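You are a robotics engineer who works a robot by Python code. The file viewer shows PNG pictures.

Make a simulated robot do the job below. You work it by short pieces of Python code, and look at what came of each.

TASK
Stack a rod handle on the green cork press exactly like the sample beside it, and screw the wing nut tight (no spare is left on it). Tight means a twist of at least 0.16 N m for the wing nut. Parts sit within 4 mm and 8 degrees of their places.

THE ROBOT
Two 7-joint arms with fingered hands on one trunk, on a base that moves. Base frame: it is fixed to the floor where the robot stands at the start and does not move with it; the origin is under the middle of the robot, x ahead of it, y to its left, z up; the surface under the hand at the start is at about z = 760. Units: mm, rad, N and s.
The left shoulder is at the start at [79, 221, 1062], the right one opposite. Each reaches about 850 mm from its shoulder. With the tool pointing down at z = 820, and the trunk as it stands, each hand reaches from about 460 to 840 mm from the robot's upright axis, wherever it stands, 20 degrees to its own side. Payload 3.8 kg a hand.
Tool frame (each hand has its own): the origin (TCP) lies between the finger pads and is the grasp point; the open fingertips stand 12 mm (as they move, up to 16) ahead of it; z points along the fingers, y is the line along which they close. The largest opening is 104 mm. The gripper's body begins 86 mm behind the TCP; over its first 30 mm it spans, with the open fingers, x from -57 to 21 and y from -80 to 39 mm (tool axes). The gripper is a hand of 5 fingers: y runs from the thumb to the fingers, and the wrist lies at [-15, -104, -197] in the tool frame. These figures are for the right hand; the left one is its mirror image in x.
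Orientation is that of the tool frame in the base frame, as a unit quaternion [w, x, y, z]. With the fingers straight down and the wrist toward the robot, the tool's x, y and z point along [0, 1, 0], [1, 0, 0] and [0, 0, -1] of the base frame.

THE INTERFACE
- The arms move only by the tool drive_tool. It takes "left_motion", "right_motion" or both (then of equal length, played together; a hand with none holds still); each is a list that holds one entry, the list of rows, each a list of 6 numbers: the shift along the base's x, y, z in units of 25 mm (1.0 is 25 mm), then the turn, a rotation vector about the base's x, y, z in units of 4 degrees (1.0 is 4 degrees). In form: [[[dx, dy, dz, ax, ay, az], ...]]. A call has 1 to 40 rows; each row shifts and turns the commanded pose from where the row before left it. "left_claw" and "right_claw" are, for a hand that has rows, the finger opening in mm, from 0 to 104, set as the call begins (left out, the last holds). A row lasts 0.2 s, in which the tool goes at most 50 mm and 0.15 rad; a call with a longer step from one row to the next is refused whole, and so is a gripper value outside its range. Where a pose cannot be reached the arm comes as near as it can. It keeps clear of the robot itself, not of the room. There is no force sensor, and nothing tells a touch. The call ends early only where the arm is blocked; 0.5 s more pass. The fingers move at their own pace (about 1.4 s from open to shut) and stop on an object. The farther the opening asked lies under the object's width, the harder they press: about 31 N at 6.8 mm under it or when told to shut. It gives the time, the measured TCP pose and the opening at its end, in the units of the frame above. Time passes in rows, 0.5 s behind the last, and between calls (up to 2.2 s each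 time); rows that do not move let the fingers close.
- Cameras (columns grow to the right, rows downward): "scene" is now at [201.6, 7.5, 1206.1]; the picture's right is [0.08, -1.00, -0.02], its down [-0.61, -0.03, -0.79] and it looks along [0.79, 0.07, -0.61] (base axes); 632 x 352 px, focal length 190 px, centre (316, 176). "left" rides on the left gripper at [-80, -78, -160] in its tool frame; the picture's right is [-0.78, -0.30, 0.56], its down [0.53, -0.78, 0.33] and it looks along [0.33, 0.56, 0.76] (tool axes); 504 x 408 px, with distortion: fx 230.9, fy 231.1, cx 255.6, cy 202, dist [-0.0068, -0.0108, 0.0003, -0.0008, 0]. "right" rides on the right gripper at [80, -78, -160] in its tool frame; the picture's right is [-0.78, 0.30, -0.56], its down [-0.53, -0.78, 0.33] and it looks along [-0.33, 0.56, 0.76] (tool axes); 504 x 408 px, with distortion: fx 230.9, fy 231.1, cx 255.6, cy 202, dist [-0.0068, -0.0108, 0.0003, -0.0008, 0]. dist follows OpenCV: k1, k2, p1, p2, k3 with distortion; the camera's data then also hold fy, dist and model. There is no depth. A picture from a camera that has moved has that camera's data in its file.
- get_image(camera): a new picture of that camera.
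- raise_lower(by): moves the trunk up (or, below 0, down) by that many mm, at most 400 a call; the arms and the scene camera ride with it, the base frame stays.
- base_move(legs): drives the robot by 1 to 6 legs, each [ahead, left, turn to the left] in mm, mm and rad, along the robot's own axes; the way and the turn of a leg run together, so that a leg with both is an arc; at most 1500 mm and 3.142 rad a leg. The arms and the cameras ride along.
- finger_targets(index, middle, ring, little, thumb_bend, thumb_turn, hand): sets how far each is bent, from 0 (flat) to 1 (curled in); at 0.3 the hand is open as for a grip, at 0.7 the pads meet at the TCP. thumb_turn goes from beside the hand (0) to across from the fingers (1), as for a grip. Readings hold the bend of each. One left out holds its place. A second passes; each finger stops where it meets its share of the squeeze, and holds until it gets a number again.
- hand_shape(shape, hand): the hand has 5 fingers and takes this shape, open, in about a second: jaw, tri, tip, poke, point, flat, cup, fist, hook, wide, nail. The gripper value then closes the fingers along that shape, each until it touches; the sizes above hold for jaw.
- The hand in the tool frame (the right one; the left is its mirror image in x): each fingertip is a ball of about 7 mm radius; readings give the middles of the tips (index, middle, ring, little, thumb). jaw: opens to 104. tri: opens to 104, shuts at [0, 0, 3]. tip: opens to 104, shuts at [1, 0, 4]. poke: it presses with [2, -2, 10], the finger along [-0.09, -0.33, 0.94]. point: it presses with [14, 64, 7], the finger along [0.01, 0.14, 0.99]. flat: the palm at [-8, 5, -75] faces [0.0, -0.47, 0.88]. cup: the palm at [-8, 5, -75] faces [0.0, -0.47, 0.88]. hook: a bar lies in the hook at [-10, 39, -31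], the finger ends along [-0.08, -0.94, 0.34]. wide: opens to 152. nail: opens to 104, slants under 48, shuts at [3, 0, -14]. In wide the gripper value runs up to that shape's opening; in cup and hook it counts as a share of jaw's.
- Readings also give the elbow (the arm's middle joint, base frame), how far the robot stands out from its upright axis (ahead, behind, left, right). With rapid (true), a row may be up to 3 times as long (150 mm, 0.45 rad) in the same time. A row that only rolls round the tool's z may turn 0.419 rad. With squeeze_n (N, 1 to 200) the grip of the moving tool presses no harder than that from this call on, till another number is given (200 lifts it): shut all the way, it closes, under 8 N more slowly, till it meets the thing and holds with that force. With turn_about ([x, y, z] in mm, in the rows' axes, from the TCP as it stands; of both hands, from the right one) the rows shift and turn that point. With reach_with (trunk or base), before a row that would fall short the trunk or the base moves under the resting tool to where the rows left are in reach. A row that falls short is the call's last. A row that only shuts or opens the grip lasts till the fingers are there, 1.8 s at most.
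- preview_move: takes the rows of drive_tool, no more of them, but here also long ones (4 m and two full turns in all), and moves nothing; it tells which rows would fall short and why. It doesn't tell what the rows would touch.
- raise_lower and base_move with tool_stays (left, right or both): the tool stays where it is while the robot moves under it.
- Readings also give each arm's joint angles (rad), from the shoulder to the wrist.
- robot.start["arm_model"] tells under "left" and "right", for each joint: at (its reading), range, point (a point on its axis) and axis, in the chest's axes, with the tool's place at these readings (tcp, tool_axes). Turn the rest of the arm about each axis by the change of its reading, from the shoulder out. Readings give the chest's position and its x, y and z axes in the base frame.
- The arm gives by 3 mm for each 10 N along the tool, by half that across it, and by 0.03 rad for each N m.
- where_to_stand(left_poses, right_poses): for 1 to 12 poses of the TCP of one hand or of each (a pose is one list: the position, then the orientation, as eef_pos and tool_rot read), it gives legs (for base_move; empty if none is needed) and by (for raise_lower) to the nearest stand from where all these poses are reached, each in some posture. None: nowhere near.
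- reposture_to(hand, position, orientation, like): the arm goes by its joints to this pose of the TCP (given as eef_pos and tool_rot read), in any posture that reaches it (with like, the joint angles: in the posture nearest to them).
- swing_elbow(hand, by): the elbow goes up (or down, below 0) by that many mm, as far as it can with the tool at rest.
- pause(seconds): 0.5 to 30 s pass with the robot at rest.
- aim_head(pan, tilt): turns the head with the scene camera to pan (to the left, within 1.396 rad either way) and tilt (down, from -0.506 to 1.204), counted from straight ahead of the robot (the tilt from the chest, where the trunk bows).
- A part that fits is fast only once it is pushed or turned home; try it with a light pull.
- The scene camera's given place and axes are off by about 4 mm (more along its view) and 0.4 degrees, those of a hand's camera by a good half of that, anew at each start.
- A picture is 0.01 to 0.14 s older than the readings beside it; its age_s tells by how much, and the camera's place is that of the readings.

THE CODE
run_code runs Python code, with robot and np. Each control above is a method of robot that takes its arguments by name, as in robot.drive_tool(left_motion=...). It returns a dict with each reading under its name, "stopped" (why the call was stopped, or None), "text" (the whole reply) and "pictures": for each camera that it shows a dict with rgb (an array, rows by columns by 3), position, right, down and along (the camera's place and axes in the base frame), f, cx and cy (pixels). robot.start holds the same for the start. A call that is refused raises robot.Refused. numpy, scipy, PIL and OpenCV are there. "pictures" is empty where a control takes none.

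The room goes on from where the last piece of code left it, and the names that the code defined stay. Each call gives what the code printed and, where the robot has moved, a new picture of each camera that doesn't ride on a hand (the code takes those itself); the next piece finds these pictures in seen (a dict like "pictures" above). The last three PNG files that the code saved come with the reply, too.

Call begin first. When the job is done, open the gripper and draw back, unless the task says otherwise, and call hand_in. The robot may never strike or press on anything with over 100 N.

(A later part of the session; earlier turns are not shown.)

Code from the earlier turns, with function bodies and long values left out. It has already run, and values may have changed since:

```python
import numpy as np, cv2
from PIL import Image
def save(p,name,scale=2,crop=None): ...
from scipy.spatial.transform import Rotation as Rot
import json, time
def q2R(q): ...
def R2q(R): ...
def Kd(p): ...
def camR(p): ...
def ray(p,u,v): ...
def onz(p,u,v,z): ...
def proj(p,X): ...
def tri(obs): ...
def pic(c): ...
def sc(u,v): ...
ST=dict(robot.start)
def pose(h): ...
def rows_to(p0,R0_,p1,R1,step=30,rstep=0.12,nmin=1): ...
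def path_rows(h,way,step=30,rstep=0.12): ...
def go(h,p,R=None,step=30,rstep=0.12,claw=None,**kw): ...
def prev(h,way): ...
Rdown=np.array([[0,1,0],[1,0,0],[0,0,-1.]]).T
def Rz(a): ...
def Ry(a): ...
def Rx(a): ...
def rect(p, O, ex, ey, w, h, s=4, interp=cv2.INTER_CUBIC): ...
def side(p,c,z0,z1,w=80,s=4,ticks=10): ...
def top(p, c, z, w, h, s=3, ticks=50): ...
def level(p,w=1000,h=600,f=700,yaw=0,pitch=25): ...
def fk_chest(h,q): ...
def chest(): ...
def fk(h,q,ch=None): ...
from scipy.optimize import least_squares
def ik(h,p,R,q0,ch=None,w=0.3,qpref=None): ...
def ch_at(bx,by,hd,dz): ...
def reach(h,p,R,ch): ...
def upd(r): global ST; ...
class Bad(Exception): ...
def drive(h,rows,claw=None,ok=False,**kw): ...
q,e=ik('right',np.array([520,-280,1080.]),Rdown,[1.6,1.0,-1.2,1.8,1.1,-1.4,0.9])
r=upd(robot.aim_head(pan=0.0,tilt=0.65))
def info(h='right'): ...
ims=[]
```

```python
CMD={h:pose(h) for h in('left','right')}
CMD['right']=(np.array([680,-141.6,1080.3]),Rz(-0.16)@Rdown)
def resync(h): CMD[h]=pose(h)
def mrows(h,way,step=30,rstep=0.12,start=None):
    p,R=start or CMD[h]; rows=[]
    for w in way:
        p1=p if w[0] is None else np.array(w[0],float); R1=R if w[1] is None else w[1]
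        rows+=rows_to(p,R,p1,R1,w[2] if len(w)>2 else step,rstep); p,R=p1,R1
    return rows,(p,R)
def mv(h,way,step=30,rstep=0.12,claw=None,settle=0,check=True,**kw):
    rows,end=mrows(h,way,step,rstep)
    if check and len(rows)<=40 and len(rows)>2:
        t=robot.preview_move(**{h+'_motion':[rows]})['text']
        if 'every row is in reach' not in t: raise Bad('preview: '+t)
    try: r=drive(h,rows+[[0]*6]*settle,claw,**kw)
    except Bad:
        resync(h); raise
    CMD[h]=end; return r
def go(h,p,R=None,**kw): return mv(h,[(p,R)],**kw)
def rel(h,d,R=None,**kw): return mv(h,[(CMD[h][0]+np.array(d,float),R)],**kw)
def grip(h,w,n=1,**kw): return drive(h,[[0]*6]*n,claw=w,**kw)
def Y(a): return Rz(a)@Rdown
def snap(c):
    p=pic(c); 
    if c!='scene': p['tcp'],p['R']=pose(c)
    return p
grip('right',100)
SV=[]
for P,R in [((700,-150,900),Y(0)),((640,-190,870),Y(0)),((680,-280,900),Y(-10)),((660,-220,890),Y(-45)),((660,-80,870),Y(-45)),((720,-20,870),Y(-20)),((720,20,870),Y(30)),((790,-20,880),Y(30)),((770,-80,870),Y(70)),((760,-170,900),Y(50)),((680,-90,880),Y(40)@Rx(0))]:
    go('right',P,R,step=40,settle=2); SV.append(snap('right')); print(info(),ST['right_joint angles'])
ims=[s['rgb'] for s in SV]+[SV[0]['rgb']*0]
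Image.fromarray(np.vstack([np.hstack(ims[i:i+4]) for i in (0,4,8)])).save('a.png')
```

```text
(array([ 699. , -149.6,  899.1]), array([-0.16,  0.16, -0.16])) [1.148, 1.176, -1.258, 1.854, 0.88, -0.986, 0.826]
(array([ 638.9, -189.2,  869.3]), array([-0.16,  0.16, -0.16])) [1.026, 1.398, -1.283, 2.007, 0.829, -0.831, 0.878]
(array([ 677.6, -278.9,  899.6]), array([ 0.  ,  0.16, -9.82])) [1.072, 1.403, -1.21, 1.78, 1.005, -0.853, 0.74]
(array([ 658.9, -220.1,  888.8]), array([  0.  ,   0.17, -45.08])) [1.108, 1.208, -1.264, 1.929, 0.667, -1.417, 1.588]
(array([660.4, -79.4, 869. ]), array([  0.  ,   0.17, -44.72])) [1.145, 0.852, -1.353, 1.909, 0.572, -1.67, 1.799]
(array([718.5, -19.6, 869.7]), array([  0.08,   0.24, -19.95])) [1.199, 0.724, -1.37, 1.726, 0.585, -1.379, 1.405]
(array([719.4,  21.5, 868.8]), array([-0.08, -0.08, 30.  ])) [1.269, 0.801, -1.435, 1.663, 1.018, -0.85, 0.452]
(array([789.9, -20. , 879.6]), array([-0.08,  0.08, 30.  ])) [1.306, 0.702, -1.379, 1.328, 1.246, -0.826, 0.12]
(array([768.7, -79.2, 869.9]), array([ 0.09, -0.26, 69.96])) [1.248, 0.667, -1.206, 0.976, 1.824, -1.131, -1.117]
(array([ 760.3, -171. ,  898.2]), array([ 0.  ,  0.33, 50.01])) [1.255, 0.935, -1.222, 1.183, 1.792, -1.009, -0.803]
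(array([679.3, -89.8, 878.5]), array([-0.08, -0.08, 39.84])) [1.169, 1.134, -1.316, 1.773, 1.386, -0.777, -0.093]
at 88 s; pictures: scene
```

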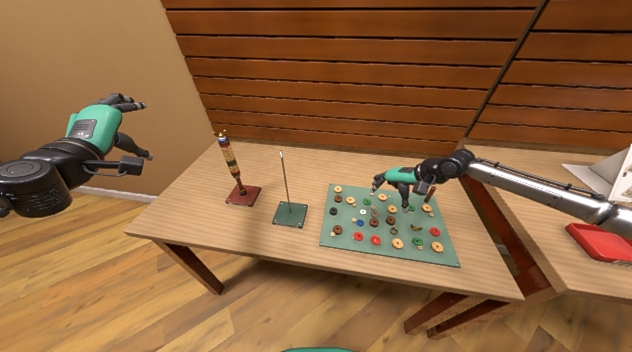

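View /workdir/runs/start0/a.png

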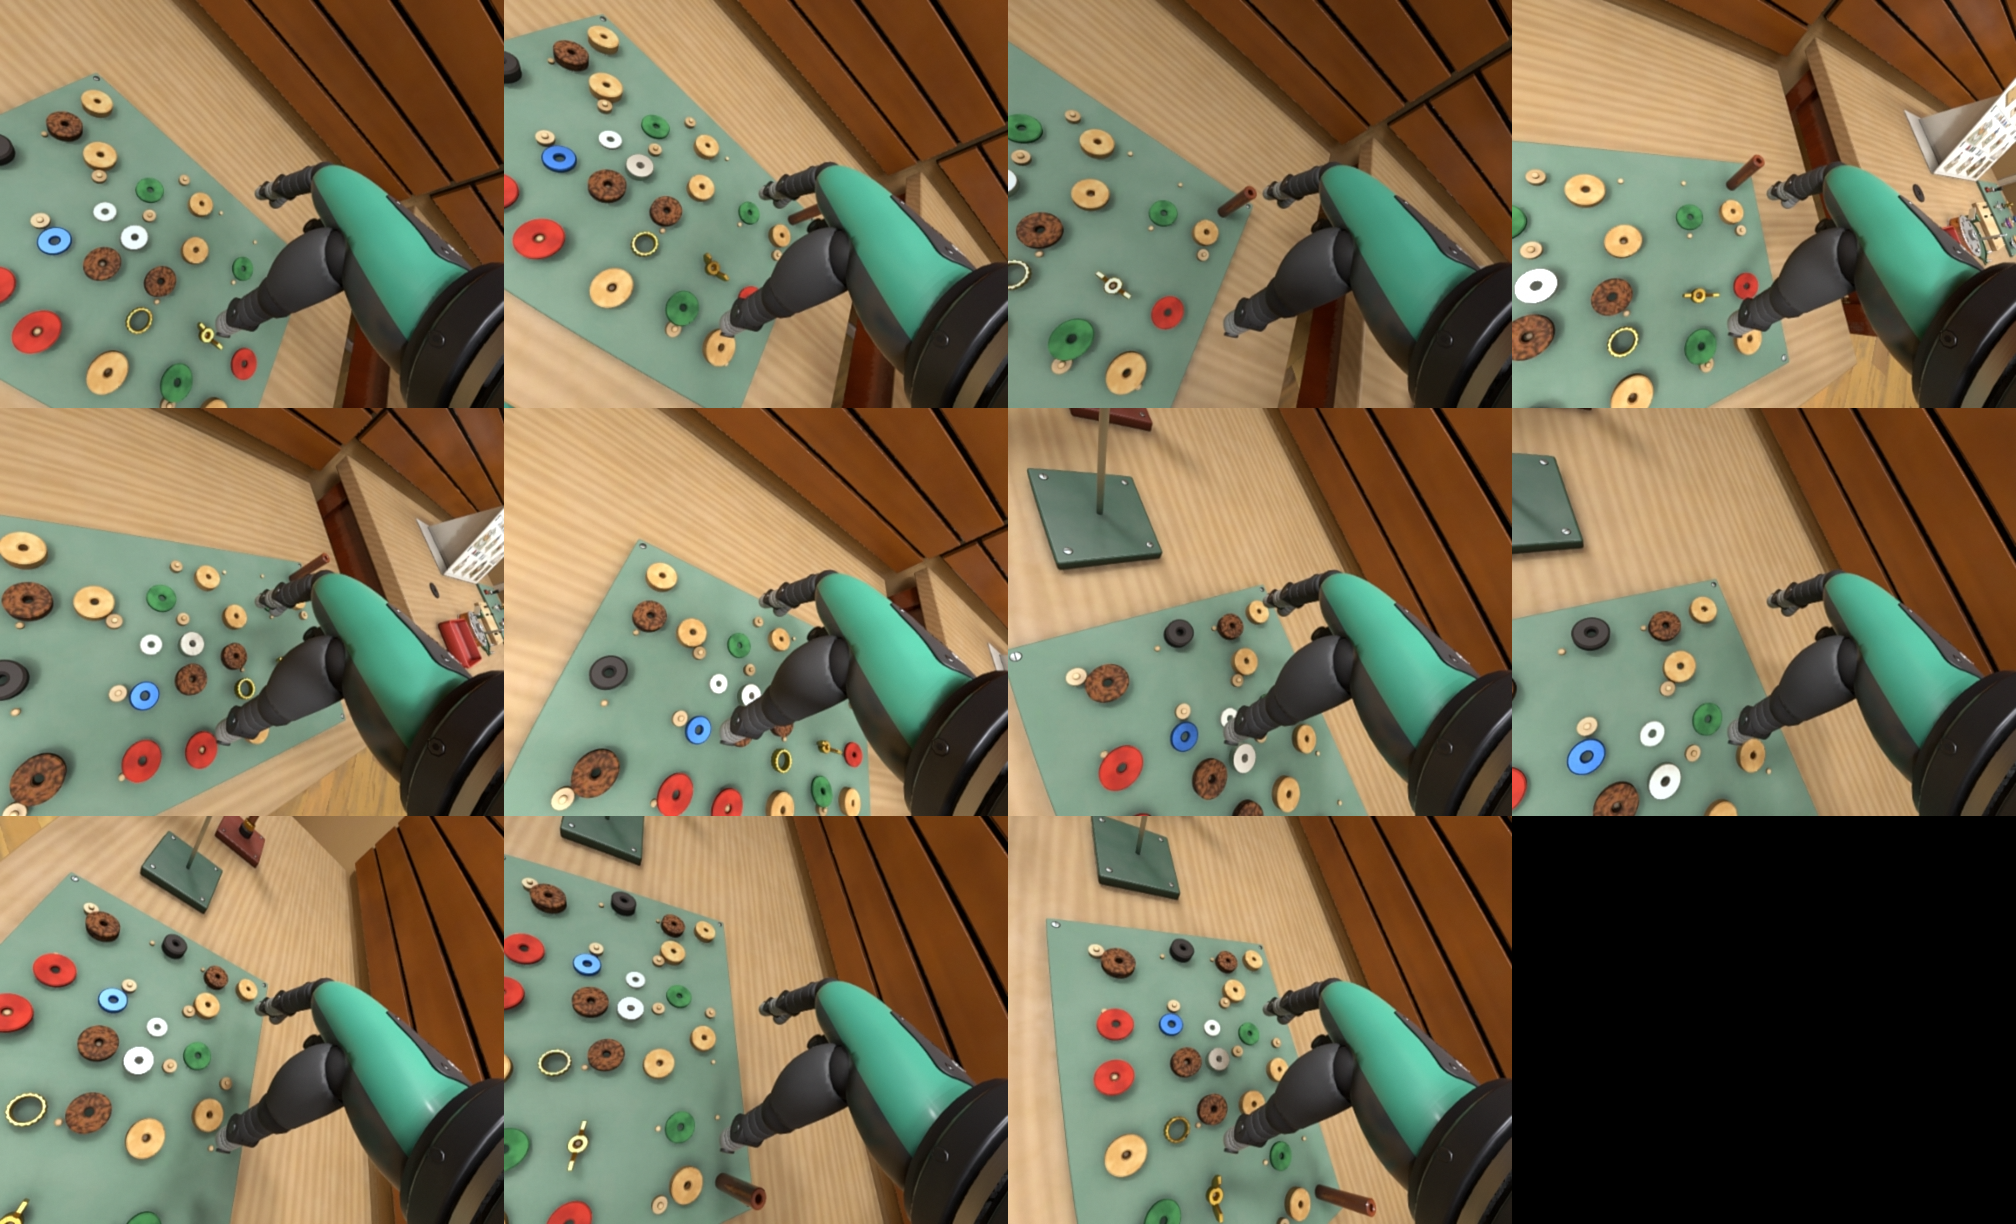

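```python
from scipy import ndimage as ndi
from scipy.optimize import minimize
# name: x,y,ztop,Rout,rhole
PARTS={'black':[707,78,783,14,4],'gray':[694,-72,781,13,4],'blue':[657,-14,775,12.5,4.5],'white':[703,-32,774,10.5,4],
'brown1':[768,55,782,16,4],'brown2':[629,70,782,16,4],'brown3':[657,-61,782,16,4],'brown4':[664,-120,782,16,4],
'red1':[605,2,775,16,4],'red2':[589,-49,781,16,4],'red3':[618,-256,775,16,4],
'tan1':[816,51,782,16,4],'tan2':[758,9,782,16,4],'tan3':[773,-118,782,16,4],'tan4':[714,-139,782,16,4],'tan5':[577,-117,782,16,4],'tan6':[565,-236,782,16,4],'tan7':[715,-272,782,16,4],
'green1':[752,-56,775,16,4],'green2':[722,-212,775,16,4],'green3':[585,-182,777,16,4],'brass':[623,-120,779,11.5,9],'nut':[633,-197,780,7,3.5]}
handmask=np.zeros((408,504),np.uint8)
cv2.fillPoly(handmask,[np.array([(250,180),(315,155),(380,165),(504,250),(504,408),(395,408),(345,300),(235,345),(208,345),(208,315),(280,250),(290,215),(250,205)])],1)
def circfit(p,c,z,Ro,rh,search=5,s=4,wo=1.0,wh=1.0,ret=False):
    W=2*(Ro+search+4); im=rect(p,(c[0],c[1],z),(1,0,0),(0,-1,0),W,W,s).astype(np.float32) # col=+x,row=+y
    im=np.sqrt(im+4)
    gx=ndi.gaussian_filter(im,(1.5,1.5,0),order=(0,1,0)); gy=ndi.gaussian_filter(im,(1.5,1.5,0),order=(1,0,0))
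    th=np.linspace(0,2*np.pi,72,endpoint=False); cs,sn=np.cos(th),np.sin(th); n0=im.shape[0]/2-.5
    def sc_(d):
        t=0
        for r,w in((Ro,wo),(rh,wh)):
            if w==0: continue
            X=n0+(d[0]+r*cs)*s;Yy=n0+(d[1]+r*sn)*s
            g=np.stack([ndi.map_coordinates(gx[...,k],[Yy,X],order=1)*cs+ndi.map_coordinates(gy[...,k],[Yy,X],order=1)*sn for k in range(3)],1)
            t+=w*np.mean(np.linalg.norm(g,axis=1)**0.7)
        return -t
    g=np.arange(-search,search+.1,1.0); best=min(((sc_((a,b)),a,b) for a in g for b in g))
    o=minimize(sc_,best[1:],method='Nelder-Mead',options=dict(xatol=.02,fatol=1e-5,initial_simplex=np.array(best[1:])+np.array([[0,0],[.5,0],[0,.5]])))
    return np.array([c[0]+o.x[0],c[1]+o.x[1],z]),-o.fun
def visible(p,X,Ro):
    th=np.linspace(0,2*np.pi,12); P=np.array(X)+np.stack([np.cos(th),np.sin(th),0*th],1)*(Ro+2)
    if ((P-p['position'])@p['along']).min()<20: return False
    uv=proj(p,P)
    if uv.min()<2 or uv[:,0].max()>501 or uv[:,1].max()>405: return False
    return handmask[uv[:,1].astype(int),uv[:,0].astype(int)].sum()==0
def survey(views,names,search=5):
    obs=[]
    for n in names:
        x,y,z,Ro,rh=PARTS[n]
        for i,p in enumerate(views):
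            if visible(p,(x,y,z),Ro):
                X,s_=circfit(p,(x,y),z,Ro,rh,search); obs.append((n,i,proj(p,X)[0],s_))
    return obs
t0=time.time(); obs=survey(SV,PARTS,6); print(time.time()-t0)
for n in PARTS:
    o=[(SV[i],*uv) for m,i,uv,s_ in obs if m==n]
    if len(o)>1: print(n,*tri(o))
```

```text
10.53005862236023
black [704.49  75.22 783.62] [2.82, 0.75, 1.26, 0.71, 1.58, 1.57]
gray [692.47 -72.31 781.  ] [1.91, 0.97, 3.88, 2.13, 2.03, 1.4, 2.42, 2.32]
blue [657.34 -15.01 776.37] [1.97, 1.22, 3.05, 1.22, 1.78, 1.05, 1.13, 2.11, 2.26]
white [704.24 -32.93 773.36] [1.84, 1.24, 2.62, 1.39, 1.47, 1.0, 1.94, 2.22]
brown1 [765.07  52.36 781.3 ] [1.83, 1.68, 1.08, 0.87, 0.48, 0.75, 1.56, 1.69]
brown2 [628.31  67.31 781.1 ] [2.88, 2.06, 1.75, 0.71, 1.76, 1.82]
brown3 [656.48 -61.56 780.17] [2.42, 1.4, 2.61, 2.29, 0.86, 2.1, 2.43]
brown4 [ 663.5  -120.29  779.63] [2.09, 0.3, 2.22, 3.55, 1.1, 1.73, 2.75, 3.44]
red1 [605.88   0.65 777.09] [3.03, 1.86, 0.86, 1.8]
red2 [588.16 -51.28 791.05] [0.77, 1.68, 2.08]
red3 [ 617.6  -254.66  779.9 ] [0.36, 0.72, 0.88]
tan1 [814.32  49.98 780.69] [1.61, 1.49, 0.6, 0.83, 1.53, 1.7]
tan2 [755.79   6.84 781.04] [1.75, 1.32, 3.01, 0.84, 1.63, 1.13, 0.95, 1.74, 1.87]
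tan3 [ 771.25 -118.49  778.38] [1.9, 0.65, 1.56, 2.67, 0.24, 2.9]
tan4 [ 711.41 -139.93  781.09] [1.47, 0.26, 2.15, 3.34, 1.83, 2.66, 2.04, 2.97]
tan5 [ 576.88 -116.11  792.14] [0.59, 1.68, 1.98]
tan7 [ 718.22 -272.54  771.49] [1.39, 1.7, 2.88]
green1 [753.27 -57.04 774.67] [1.58, 1.22, 2.65, 1.18, 1.75, 0.76, 1.84, 2.13]
green2 [ 722.36 -214.09  772.54] [1.92, 1.24, 2.21, 2.99]
green3 [ 583.21 -181.89  782.03] [0.96, 0.57, 0.9, 2.33, 1.21]
brass [ 622.12 -120.01  781.32] [1.56, 0.62, 3.17, 0.78, 3.56, 0.82]
nut [ 632.34 -195.43  781.22] [1.06, 2.1, 3.13, 0.84, 3.5, 2.48]
at 88 s; pictures: none, as the robot has not moved
```

```python
CAL={'right':np.zeros(6),'left':np.zeros(6)}
def cal(p,c):
    # apply mount correction c (translation in cam axes, rotvec in cam axes)
    q=dict(p); pos0=p.get('pos0',p['position']); Rc=p.get('Rc0',camR(p))
    q['pos0']=pos0;q['Rc0']=Rc
    q['position']=np.array(pos0)+Rc@c[:3]; R2=Rc@Rot.from_rotvec(c[3:6]).as_matrix()
    q['right'],q['down'],q['along']=R2.T
    return q
def bundle(views,obs,names,c0=np.zeros(6),perview=0.4):
    idx={n:i for i,n in enumerate(names)}; X0=np.array([PARTS[n][:3] for n in names],float); nv=len(views)
    def f(v):
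        c=v[:6]; X=v[6:6+3*len(names)].reshape(-1,3); dv=v[6+3*len(names):].reshape(-1,6)
        vs=[cal(p,c+dv[i]) for i,p in enumerate(views)]
        r=[(proj(vs[i],X[idx[n]])[0]-uv)/0.3 for n,i,uv,s_ in obs if n in idx]
        return np.r_[np.concatenate(r),c[:3]/3,c[3:]/0.005,(dv[:,:3]/perview).ravel(),(dv[:,3:]/0.001).ravel(),(X[:,2]-X0[:,2])/10]
    s=least_squares(f,np.r_[c0,X0.ravel(),np.zeros(6*nv)],loss='soft_l1',x_scale='jac',max_nfev=30)
    return s.x[:6],dict(zip(names,s.x[6:6+3*len(names)].reshape(-1,3))),s.x[6+3*len(names):].reshape(-1,6),s
names=[n for n in PARTS if sum(o[0]==n for o in obs)>1]
c,X,dv,s=bundle(SV,obs,names)
print(c[:3],np.degrees(c[3:]),np.sqrt(np.mean(s.fun[:2*len(obs)-2]**2))*.3)
print(np.c_[dv[:,:3],np.degrees(dv[:,3:])])
for n in names: print(n,X[n],tri([(cal(SV[i],c),*uv) for m,i,uv,s_ in obs if m==n])[1])
```

```text
[-0.94 -1.85  2.04] [ 0.12 -0.03  0.22] 0.19846905437766788
[[-0.11 -0.66  0.23  0.05 -0.   -0.02]
 [ 0.03 -0.2  -0.09  0.04 -0.01  0.01]
 [-0.06 -0.77  0.    0.04 -0.01  0.01]
 [ 0.1   0.02  0.52  0.01  0.02 -0.01]
 [ 0.71  0.48 -0.27 -0.05  0.02 -0.01]
 [-0.37  0.28  0.12 -0.04 -0.02  0.01]
 [ 0.17 -0.25  0.57  0.04  0.02 -0.01]
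 [ 0.05  0.02  0.06 -0.01  0.    0.01]
 [ 0.84  0.41  0.05 -0.02  0.04 -0.03]
 [-0.47 -0.1  -0.84 -0.01 -0.04  0.03]
 [-0.5   0.43 -0.96 -0.03 -0.03  0.  ]]
black [705.4   77.54 784.09] [0.47, 0.46, 0.55, 0.94, 1.18, 1.03]
gray [693.81 -70.57 781.75] [1.04, 0.48, 0.48, 0.95, 0.28, 1.22, 0.99, 0.87]
blue [659.06 -12.85 776.95] [0.94, 0.37, 0.98, 0.5, 0.91, 0.23, 1.2, 0.89, 1.09]
white [705.39 -30.96 774.76] [0.91, 0.5, 0.92, 0.64, 0.22, 1.31, 0.83, 0.88]
brown1 [766.11  54.3  782.13] [0.39, 0.42, 0.73, 0.4, 0.35, 1.38, 0.76, 0.79]
brown2 [629.8   68.75 782.13] [0.84, 0.07, 1.05, 1.2, 0.81, 0.77]
brown3 [657.81 -59.28 781.28] [1.18, 0.39, 1.15, 1.01, 1.25, 1.22, 1.31]
brown4 [ 665.2  -118.47  781.16] [1.24, 0.26, 1.07, 0.52, 0.97, 1.15, 1.08, 1.45]
red1 [607.29   2.62 777.24] [1.07, 0.92, 1.06, 0.97]
red2 [590.65 -47.79 782.27] [0.34, 0.83, 1.12]
red3 [ 621.01 -252.7   777.72] [0.47, 0.43, 0.89]
tan1 [814.72  51.42 782.32] [0.62, 0.46, 0.59, 0.35, 0.37, 0.61]
tan2 [756.68   8.65 782.17] [0.62, 0.35, 0.89, 0.78, 0.7, 0.15, 1.27, 0.76, 0.82]
tan3 [ 771.75 -117.2   781.62] [1.03, 0.03, 0.77, 0.48, 0.73, 0.77]
tan4 [ 713.14 -137.94  781.59] [0.7, 0.23, 0.85, 0.64, 1.27, 0.81, 1.04, 1.17]
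tan5 [ 578.94 -114.7   782.07] [0.33, 0.8, 1.12]
tan7 [ 717.27 -266.59  781.57] [0.75, 0.34, 0.93]
green1 [753.9  -54.95 776.05] [0.77, 0.76, 0.87, 0.56, 0.14, 1.66, 0.83, 0.92]
green2 [ 723.51 -211.22  776.  ] [0.91, 0.46, 0.38, 1.0]
green3 [ 586.51 -180.66  779.62] [0.56, 0.06, 0.54, 0.61, 1.19]
brass [ 624.5  -118.23  780.39] [1.01, 0.38, 0.35, 0.93, 1.26, 1.76]
nut [ 634.45 -193.68  779.47] [0.6, 1.27, 0.53, 0.54, 1.04, 1.02]
at 88 s; pictures: none, as the robot has not moved
```

```python
CAL['right']=c.copy()
for n in names: PARTS[n][:3]=list(X[n])
SVc=[cal(p,c+dv[i]) for i,p in enumerate(SV)]
def snap(cn):
    p=pic(cn)
    if cn!='scene':
        p['tcp'],p['R']=pose(cn); p=cal(p,CAL[cn])
    return p
Xt,_=circfit(SVc[2],(565,-236),782,16,4,8); PARTS['tan6'][:3]=list(Xt); print(Xt)
tiles=[]
for n,(x,y,z,Ro,rh) in PARTS.items():
    best=None
    for p in SVc:
        if visible(p,(x,y,z),Ro):
            d=np.array([x,y,z])-p['position']; sc_=-d[2]/np.linalg.norm(d)**2*( -d[2]/np.linalg.norm(d))**2
            if best is None or sc_>best[0]: best=(sc_,p)
    if best is None: best=(0,SVc[2])
    im=top(best[1],(x,y),z,56,56,4.5,0); cv2.putText(im,n,(4,16),0,.6,(255,255,255),1)
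    for r_ in (4,16):
        for a in range(0,360,30): cv2.circle(im,(int(126+r_*4.5*np.cos(np.radians(a))),int(126+r_*4.5*np.sin(np.radians(a)))),1,(255,0,255),-1)
    tiles.append(im)
tiles.append(tiles[0]*0)
Image.fromarray(np.vstack([np.hstack(tiles[i:i+6]) for i in range(0,24,6)])).save('a.png')
```

```text
[ 566.94 -233.48  782.  ]
at 88 s; pictures: a.png
```

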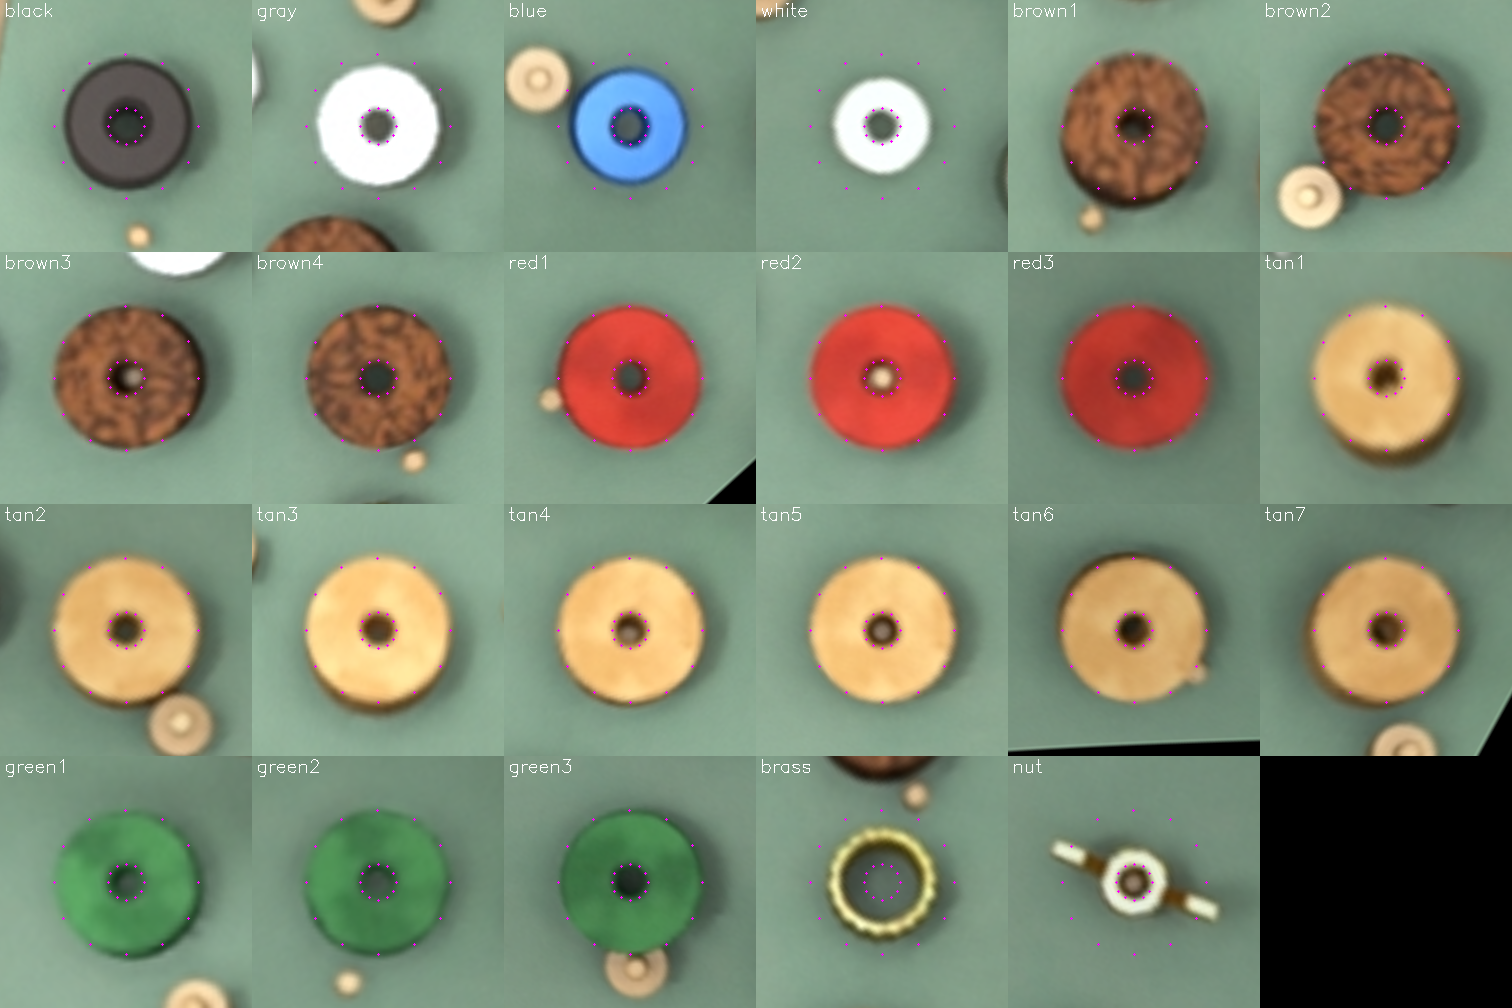

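```python
upd(robot.hand_shape(shape='fist',hand='left'))
resync('left')
RL=Ry(-53)@Rdown
mv('left',[((640,480,1100),RL),((660,385,1030),RL),((690,377,1018),RL)],step=30,settle=2)
print(info('left'),ST['left_joint angles'],ST['left_elbow'])
L=snap('left'); print(L['position'])
grip('right',40)
mv('right',[((680,-60,1100),Y(50)),((700,150,1100),Y(70))],step=45,settle=2)
print(info(),ST['right_joint angles'],ST['right_elbow'])
Rp=snap('right'); L=snap('left')
save(L,'left.png',2); save(Rp,'right.png',2)
```

```text
(array([ 689.6,  376.7, 1018.8]), array([  0.08, -52.99,   0.  ])) [0.843, 1.347, -1.213, 2.297, -0.574, -0.976, 1.829] [263.4, 635.6, 1137.6]
[ 513.6  298.2 1051.4]
(array([ 700. ,  150.5, 1099.4]), array([ 0.  ,  0.17, 70.08])) [1.599, 0.454, -1.199, 1.415, 1.639, -1.281, -0.284] [470.8, -183.3, 1191.3]
at 97 s; pictures: scene, left.png, right.png
```

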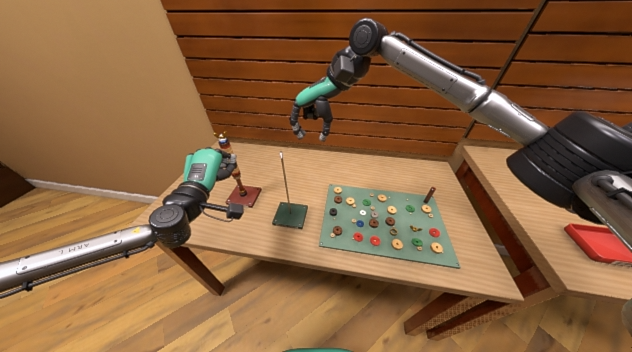

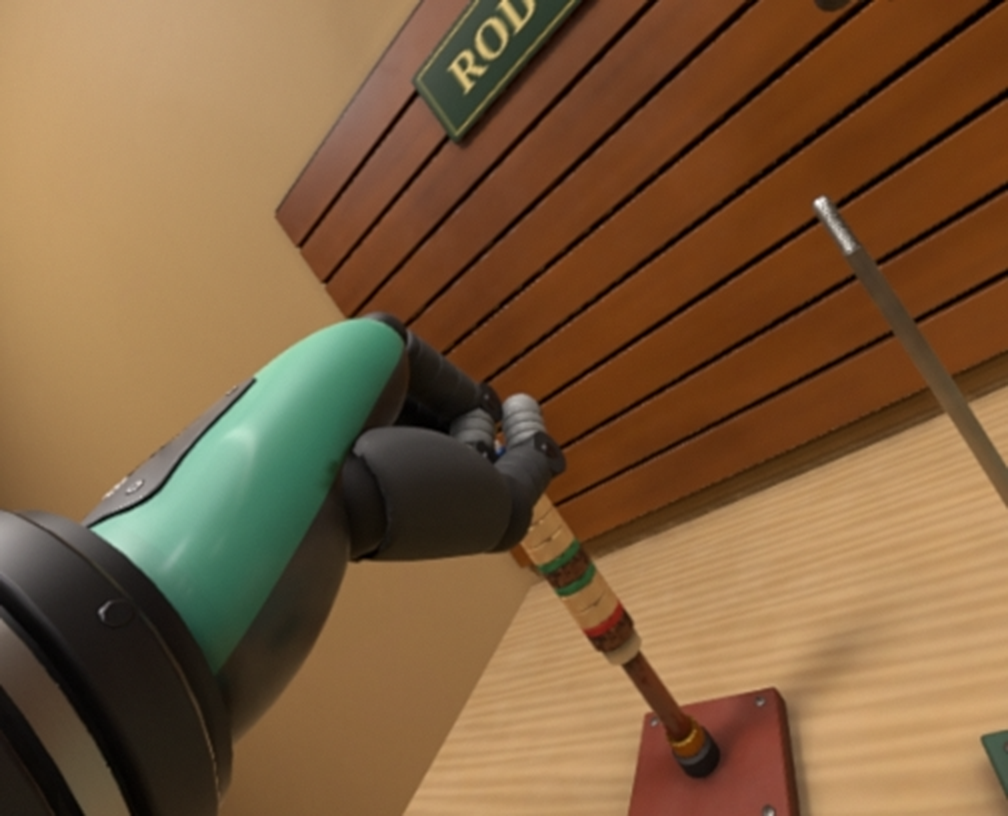

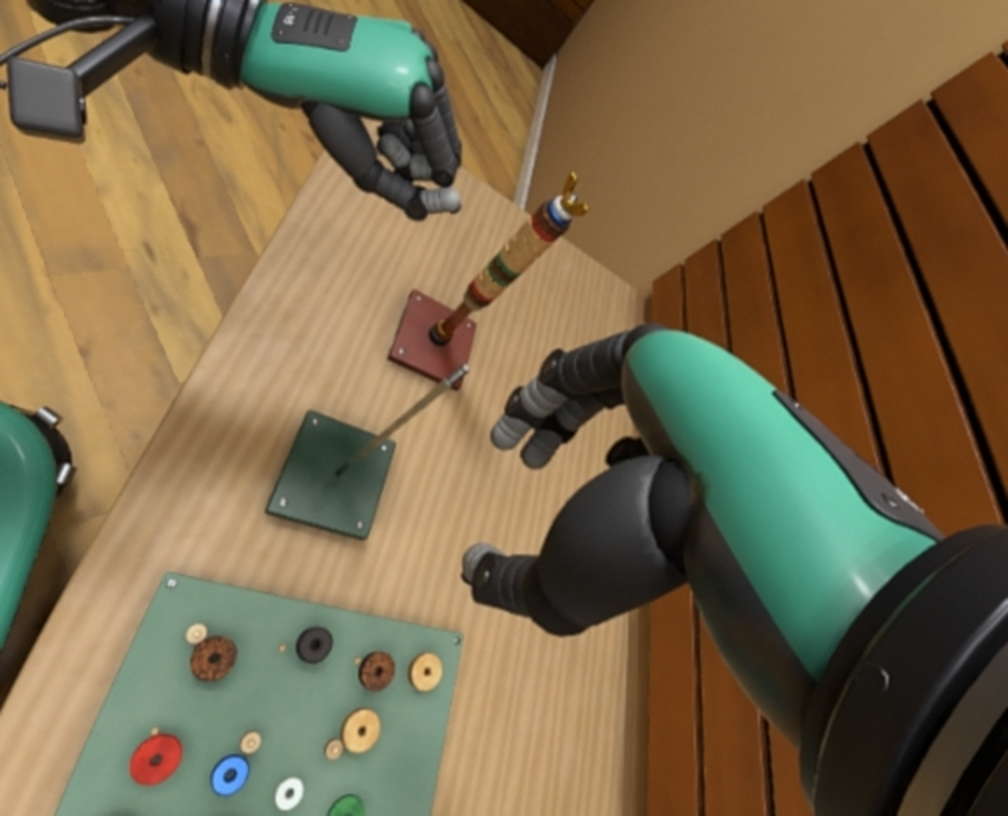

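```python
RV=[Rp]; LV=[]
for P,yaw in [((700,232,1072),70),((740,232,1072),70),((745,190,1072),40),((720,250,1090),95),((700,232,1072),70)]:
    go('right',P,Y(yaw),step=30,settle=2); RV.append(snap('right')); LV.append(snap('left')); print(info(),ST['right_joint angles'])
ROD=np.array([700,232,1047.])
tiles=[]
for p in RV:
    u,v=proj(p,ROD)[0]; u0,v0=int(u)-20,int(v)-20; print(u0,v0)
    im=cv2.resize(np.ascontiguousarray(p['rgb'][v0:v0+40,u0:u0+40]),None,fx=8,fy=8,interpolation=cv2.INTER_CUBIC)
    cv2.drawMarker(im,(int((u-u0+.5)*8),int((v-v0+.5)*8)),(0,255,255),0,10); tiles.append(im)
Image.fromarray(np.vstack([np.hstack(tiles[:3]),np.hstack(tiles[3:])])).save('a.png')
ims=[side(LV[-1],ROD,1020,1130,120,5)]
print(ST['right_fingertips'])
upd(robot.hand_shape(shape='nail',hand='right')) if False else None
Image.fromarray(np.hstack(ims)).save('b.png')
```

```text
(array([ 699.6,  233.7, 1071.4]), array([-0.35,  0.  , 70.08])) [1.609, 0.244, -1.279, 1.286, 1.569, -1.194, -0.213]
(array([ 738.8,  232.2, 1070.5]), array([-0.26, -0.09, 70.08])) [1.62, 0.14, -1.253, 1.04, 1.595, -1.213, -0.368]
(array([ 745.4,  190.2, 1071.3]), array([ 0.08,  0.08, 39.95])) [1.689, 0.325, -1.396, 1.349, 1.342, -1.143, 0.356]
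(array([ 721.1,  249.6, 1088.4]), array([-0.09, -0.09, 95.04])) [1.676, -0.038, -1.194, 0.723, 1.799, -1.426, -0.904]
(array([ 699.8,  232.1, 1069.4]), array([-0.35, -0.17, 70.19])) [1.632, 0.257, -1.319, 1.295, 1.6, -1.164, -0.211]
210 164
219 232
178 227
153 205
183 241
220 232
[[8.7, 27.0, 4.0], [-9.1, 26.8, 4.2], [-24.6, -7.6, -55.2], [-36.9, -8.4, -61.8], [0.2, -27.5, 3.6]]
at 104 s; pictures: scene, a.png, b.png
```

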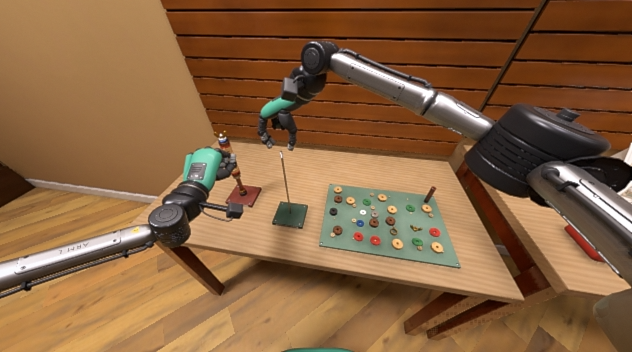

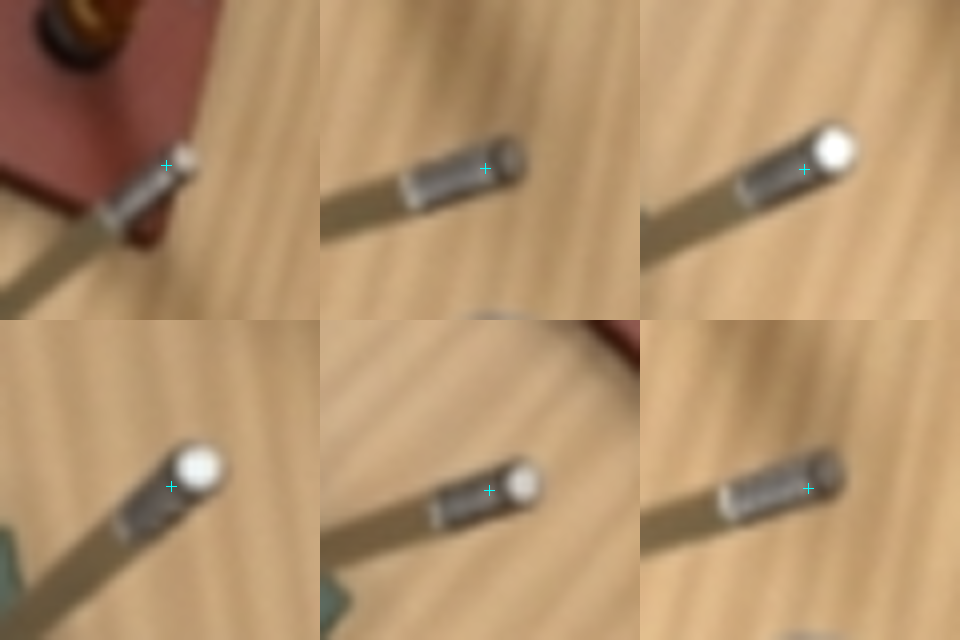

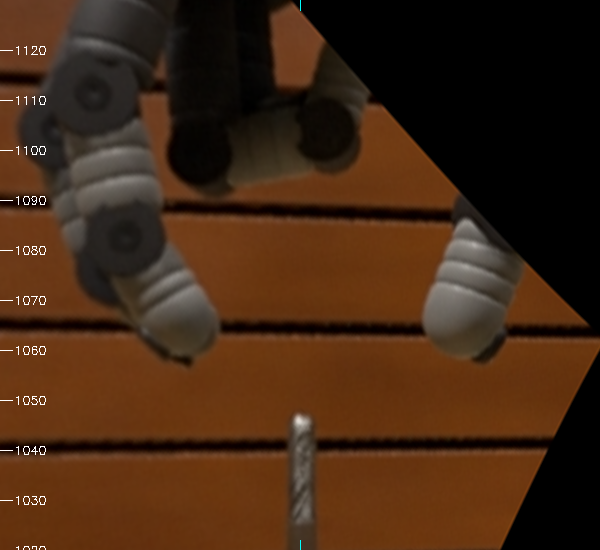

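```python
org=[(210,164),(219,232),(178,227),(153,205),(183,241),(220,232)]
px=[(183,157),(187,160),(193,148),(198,147),(201,164),(185,152)]
o=[(p,a[0]+b[0]/8-.5,a[1]+b[1]/8-.5) for p,a,b in zip(RV,org,px)]
X_,res=tri(o); print(X_,res)
for p,u,v in o: print(onz(p,u,v,1047.3))
RL=Rz(-6)@Ry(-60)@Rdown
go('left',(700,358,1045),RL,step=15,rstep=.06,settle=2)
L=snap('left'); print(L['position'],ST['left_joint angles'])
save(L,'left.png',2)
Image.fromarray(side(L,ROD,1020,1130,120,5)).save('b.png')
```

```text
[ 702.52  233.8  1047.46] [0.19, 0.57, 0.7, 0.99, 0.49, 0.65]
[ 702.39  233.92 1047.3 ]
[ 702.61  233.25 1047.3 ]
[ 702.71  234.56 1047.3 ]
[ 703.11  232.99 1047.3 ]
[ 702.7   234.36 1047.3 ]
[ 701.9  234.  1047.3]
[ 514.5  299.1 1056.9] [0.833, 1.328, -1.194, 2.253, -0.766, -0.89, 1.953]
at 105 s; pictures: scene, left.png, b.png
```

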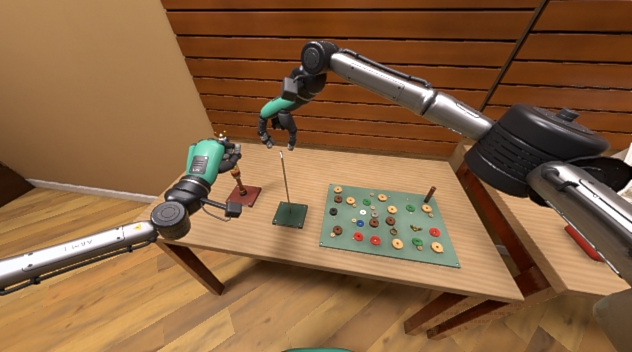

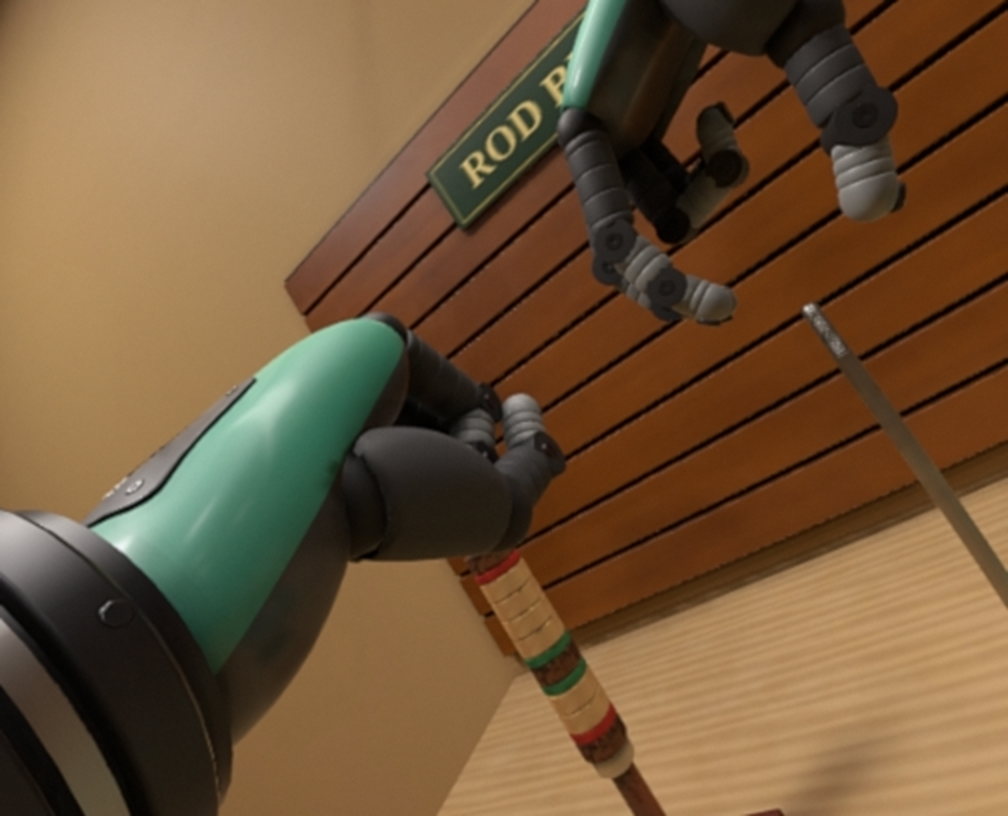

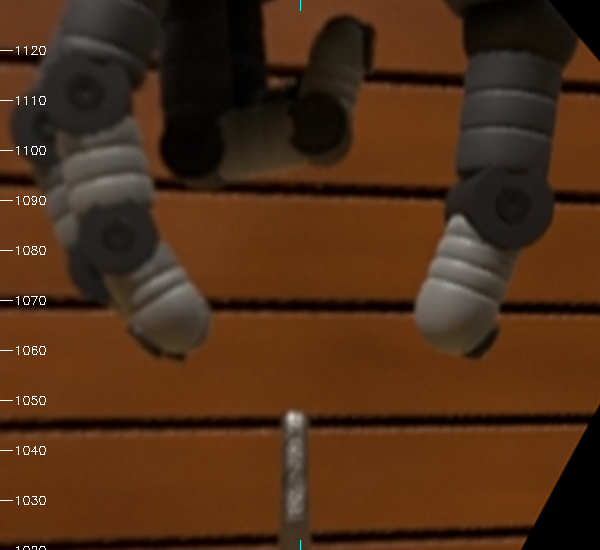

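```python
ROD=np.array([702.5,233.8,1047.4])
def mosaic(views,c,z,w,h,s=3):
    xs=c[0]+h/2-(np.arange(int(h*s))+.5)/s; ys=c[1]+w/2-(np.arange(int(w*s))+.5)/s
    XX,YY=np.meshgrid(xs,ys,indexing='ij'); P=np.stack([XX,YY,XX*0+z],-1).reshape(-1,3)
    best=np.zeros(XX.shape); out=np.zeros(XX.shape+(3,),np.uint8)
    for p in views:
        uv=proj(p,P); d=P-p['position']; ok=(uv[:,0]>1)&(uv[:,0]<502)&(uv[:,1]>1)&(uv[:,1]<406)&(d@p['along']>20)&((d@p['along'])/np.linalg.norm(d,axis=1)>0.55)
        ui=np.clip(uv,0,[503,407]).astype(int); ok&=handmask[ui[:,1],ui[:,0]]==0
        sc_=(ok*(-d[:,2]/np.linalg.norm(d,axis=1))).reshape(XX.shape); im=top(p,c,z,w,h,s,0); m=sc_>best; out[m]=im[m]; best[m]=sc_[m]
    return out
im=mosaic(SVc,(680,-95),773,460,360,3)
def mm2px(x,y): return int((-95+230-y)*3),int((680+180-x)*3)
PEGS=[(679.5,74,2.5),(746.5,62,2.5),(601.5,20,2.5),(645,-124,2.5),(700.5,-203,2.5),(779,-148,2.5),(767,-214,2.5),(556,-247,2.5),(736,-3,7),(669,8,7),(724,-71,7),(792,-82,7),(566,-182,7),(613,86,7),(693,-270,7)]
for x,y,r_ in PEGS: cv2.circle(im,mm2px(x,y),int(r_*3+4),(255,0,255),1)
for n,v in PARTS.items(): cv2.putText(im,n,mm2px(v[0]+18,v[1]+10),0,.5,(255,255,255),1)
Image.fromarray(im).save('a.png')
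```

```text
at 105 s; pictures: a.png
```

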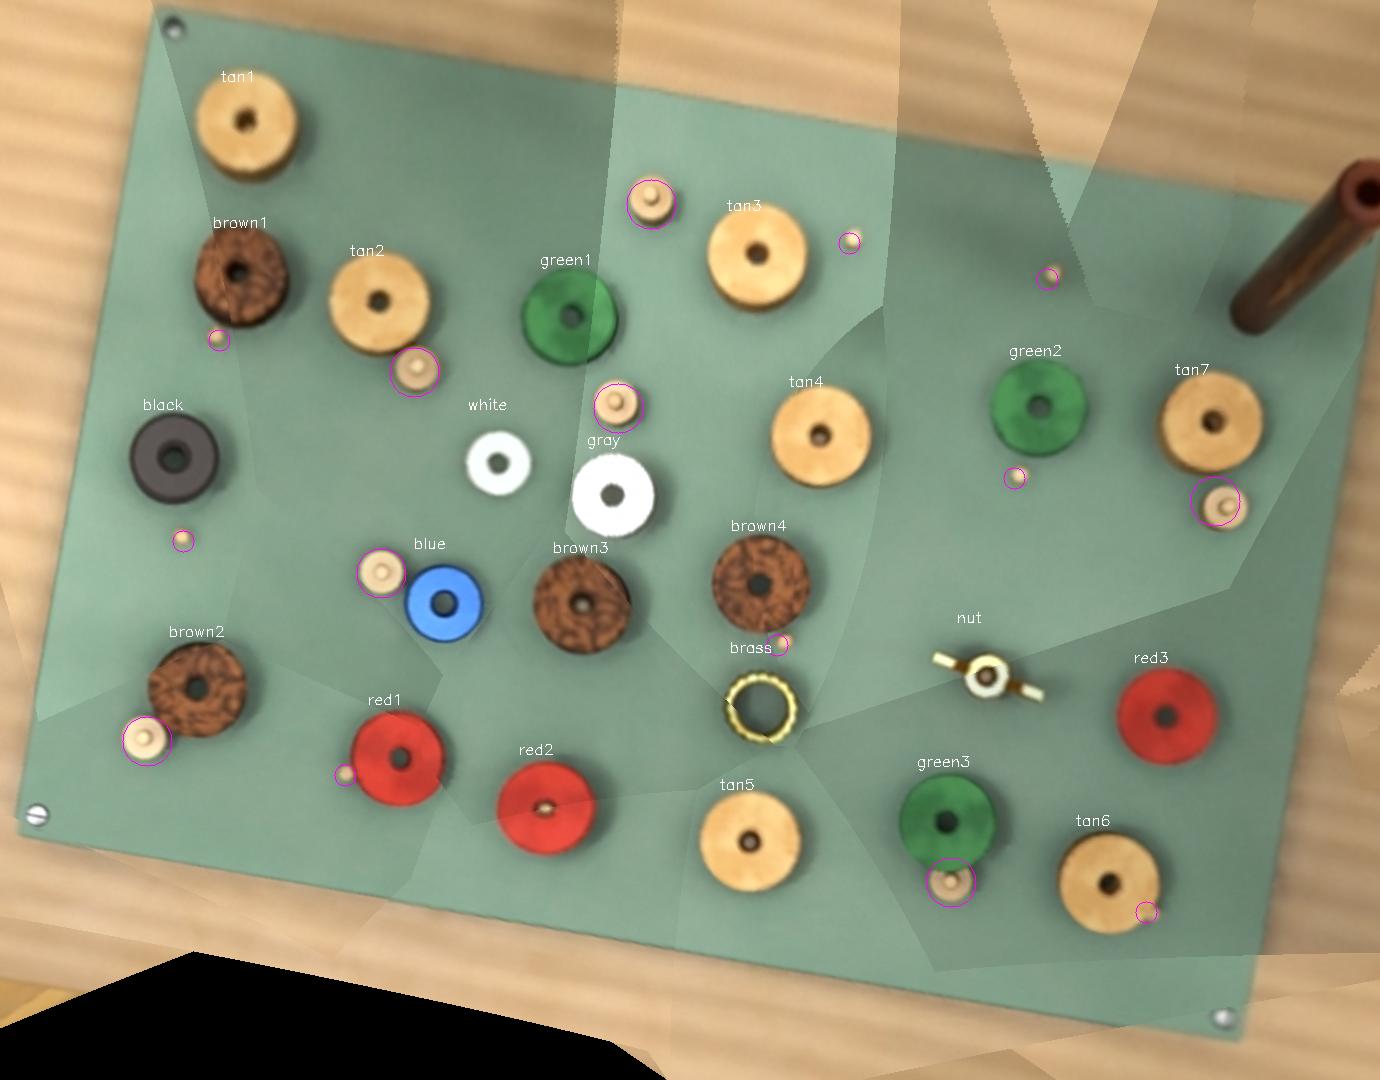

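```python
BOARD=769.0
PEGS[-1]=(690,-272,7)
PARTS['tube']=[752,-280,849,8,3.8]
GONE=set()
def clearance(n,yaw,extra=12,shape='tri'):
    x,y,z,Ro,rh=PARTS[n]; R=Y(yaw); pts=[]
    for t in np.linspace(Ro+5,Ro+extra/2+7+5,5):
        pts.append((0,-t-1,9))
        if shape=='tri': pts+= [(8.8,t,8),(-8.8,t,8)]
        else: pts.append((0,t,8))
    obs_=[(a,b,r_) for a,b,r_ in PEGS]+[(v[0],v[1],v[3] if m!='nut' else 19) for m,v in PARTS.items() if m!=n and m not in GONE]
    cl=1e9
    for a,b,r_ in pts:
        P=np.array([x,y,0])+R@np.array([a,b,0])
        cl=min(cl,min(np.hypot(P[0]-u,P[1]-v)-rr-r_ for u,v,rr in obs_))
    return cl
def yawtable(n,extra=12,shape='tri',yaws=range(-50,101,10)):
    return ' '.join(f'{a}:{clearance(n,a,extra,shape):.0f}' for a in yaws)
for n in PARTS: print(n,yawtable(n))
def fine(h,p,R=None,tol=0.6,n=3):
    for i in range(n):
        e=np.array(p)-pose(h)[0]
        if np.linalg.norm(e)<tol: break
        mv(h,[(CMD[h][0]+e*0.8,R)],settle=1)
def hover(n,yaw,dz=40):
    x,y,z,Ro,rh=PARTS[n]
    p0=CMD['right'][0]; way=[]
    if p0[1]>150: way+=[((p0[0],p0[1],max(p0[2],1085)),None),((690,90,1085),Y(60))]
    way+=[((x,y,max(900,z+70)),Y(yaw)),((x,y,z+dz),Y(yaw),20)]
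    mv('right',way,step=45,rstep=.14,settle=2,claw=2*Ro+14)
    p=snap('right'); X,s_=circfit(p,(x,y),z,Ro,rh,4); print(n,'seen',X,'was',PARTS[n][:3],'tcp',p['tcp'])
    return p,X
def crop(p,X,half=50,s=5):
    u,v=proj(p,X)[0]; u0,v0=int(u)-half,int(v)-half
    im=Image.fromarray(np.asarray(p['rgb']).astype(np.uint8)).crop((u0,v0,u0+2*half,v0+2*half)).resize((2*half*s,2*half*s),Image.BICUBIC)
    return np.array(im)
p,Xs=hover('black',55)
Image.fromarray(crop(p,Xs,70,5)).save('a.png')
```

```text
black -50:4 -40:1 -30:1 -20:1 -10:-3 0:-8 10:-10 20:-6 30:-2 40:2 50:6 60:10 70:13 80:16 90:18 100:14
gray -50:-5 -40:-10 -30:-15 -20:-19 -10:-18 0:-13 10:-12 20:-13 30:-8 40:-4 50:-8 60:-9 70:-7 80:-8 90:-9 100:-7
blue -50:-2 -40:-0 -30:-1 -20:-2 -10:-2 0:-1 10:-4 20:-8 30:-10 40:-14 50:-12 60:-8 70:-8 80:-12 90:-14 100:-10
white -50:-1 -40:0 -30:-0 -20:-1 -10:0 0:1 10:-0 20:-3 30:-3 40:-0 50:-3 60:-8 70:-10 80:-10 90:-7 100:-2
brown1 -50:-1 -40:-4 -30:-8 -20:-10 -10:-9 0:-8 10:-10 20:-9 30:-5 40:1 50:-2 60:-8 70:-12 80:-13 90:-11 100:-6
brown2 -50:-14 -40:-13 -30:-9 -20:-6 -10:-2 0:2 10:6 20:4 30:6 40:10 50:9 60:5 70:2 80:-2 90:-6 100:-10
brown3 -50:-9 -40:-15 -30:-18 -20:-13 -10:-16 0:-18 10:-12 20:-7 30:-2 40:2 50:-0 60:-6 70:-9 80:-8 90:-6 100:-9
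brown4 -50:-5 -40:-7 -30:-7 -20:-6 -10:-12 0:-15 10:-12 20:-9 30:-6 40:-2 50:0 60:2 70:-0 80:0 90:1 100:2
red1 -50:-3 -40:-0 -30:-2 -20:0 -10:-1 0:-2 10:1 20:5 30:9 40:5 50:-1 60:-5 70:-7 80:-6 90:-6 100:-4
red2 -50:16 -40:12 -30:9 -20:9 -10:11 0:9 10:9 20:9 30:3 40:-2 50:-5 60:-6 70:-4 80:-5 90:-6 100:-3
red3 -50:7 -40:2 -30:-1 -20:-3 -10:-1 0:2 10:7 20:13 30:9 40:4 50:0 60:-2 70:-1 80:0 90:-2 100:-1
tan1 -50:10 -40:4 -30:-2 -20:-7 -10:-10 0:-11 10:-8 20:-3 30:2 40:8 50:14 60:17 70:22 80:24 90:20 100:16
tan2 -50:12 -40:10 -30:7 -20:3 -10:-1 0:-4 10:-8 20:-12 30:-14 40:-11 50:-9 60:-12 70:-12 80:-9 90:-12 100:-11
tan3 -50:-5 -40:-0 -30:4 -20:8 -10:11 0:6 10:3 20:2 30:-3 40:-8 50:-9 60:-4 70:-9 80:-8 90:-4 100:-10
tan4 -50:1 -40:-4 -30:-7 -20:-8 -10:-6 0:-2 10:3 20:5 30:3 40:3 50:6 60:10 70:16 80:15 90:14 100:11
tan5 -50:4 -40:-1 -30:-6 -20:-9 -10:-7 0:-7 10:-9 20:-7 30:-2 40:4 50:9 60:9 70:9 80:9 90:7 100:7
tan6 -50:2 -40:-1 -30:-2 -20:1 -10:-1 0:-1 10:1 20:-0 30:-3 40:-6 50:-7 60:-6 70:-4 80:-3 90:-2 100:0
tan7 -50:-7 -40:-13 -30:-12 -20:-7 -10:-13 0:-11 10:-15 20:-12 30:-7 40:-3 50:1 60:-2 70:-3 80:-2 90:-2 100:-3
green1 -50:-3 -40:-1 -30:-2 -20:-3 -10:-1 0:0 10:-5 20:-11 30:-14 40:-9 50:-3 60:2 70:5 80:5 90:5 100:5
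green2 -50:1 -40:-3 -30:-7 -20:-11 -10:-7 0:-3 10:-2 20:0 30:5 40:11 50:8 60:2 70:-2 80:-4 90:-4 100:-1
green3 -50:-6 -40:-11 -30:-12 -20:-11 -10:-11 0:-14 10:-13 20:-10 30:-6 40:-3 50:1 60:-2 70:-4 80:-2 90:1 100:7
brass -50:-7 -40:-10 -30:-11 -20:-14 -10:-13 0:-10 10:-13 20:-14 30:-11 40:-6 50:-1 60:3 70:6 80:9 90:12 100:9
nut -50:7 -40:3 -30:0 -20:-1 -10:-1 0:1 10:3 20:7 30:11 40:16 50:14 60:12 70:10 80:10 90:11 100:12
tube -50:-6 -40:-10 -30:-14 -20:-15 -10:-13 0:-10 10:-5 20:-1 30:4 40:8 50:10 60:10 70:7 80:4 90:2 100:-1
black seen [705.08  76.69 784.09] was [np.float64(705.3978713222504), np.float64(77.54164494456279), np.float64(784.0900435398688)] tcp [702.8  77.7 823.3]
at 108 s; pictures: scene, a.png
```

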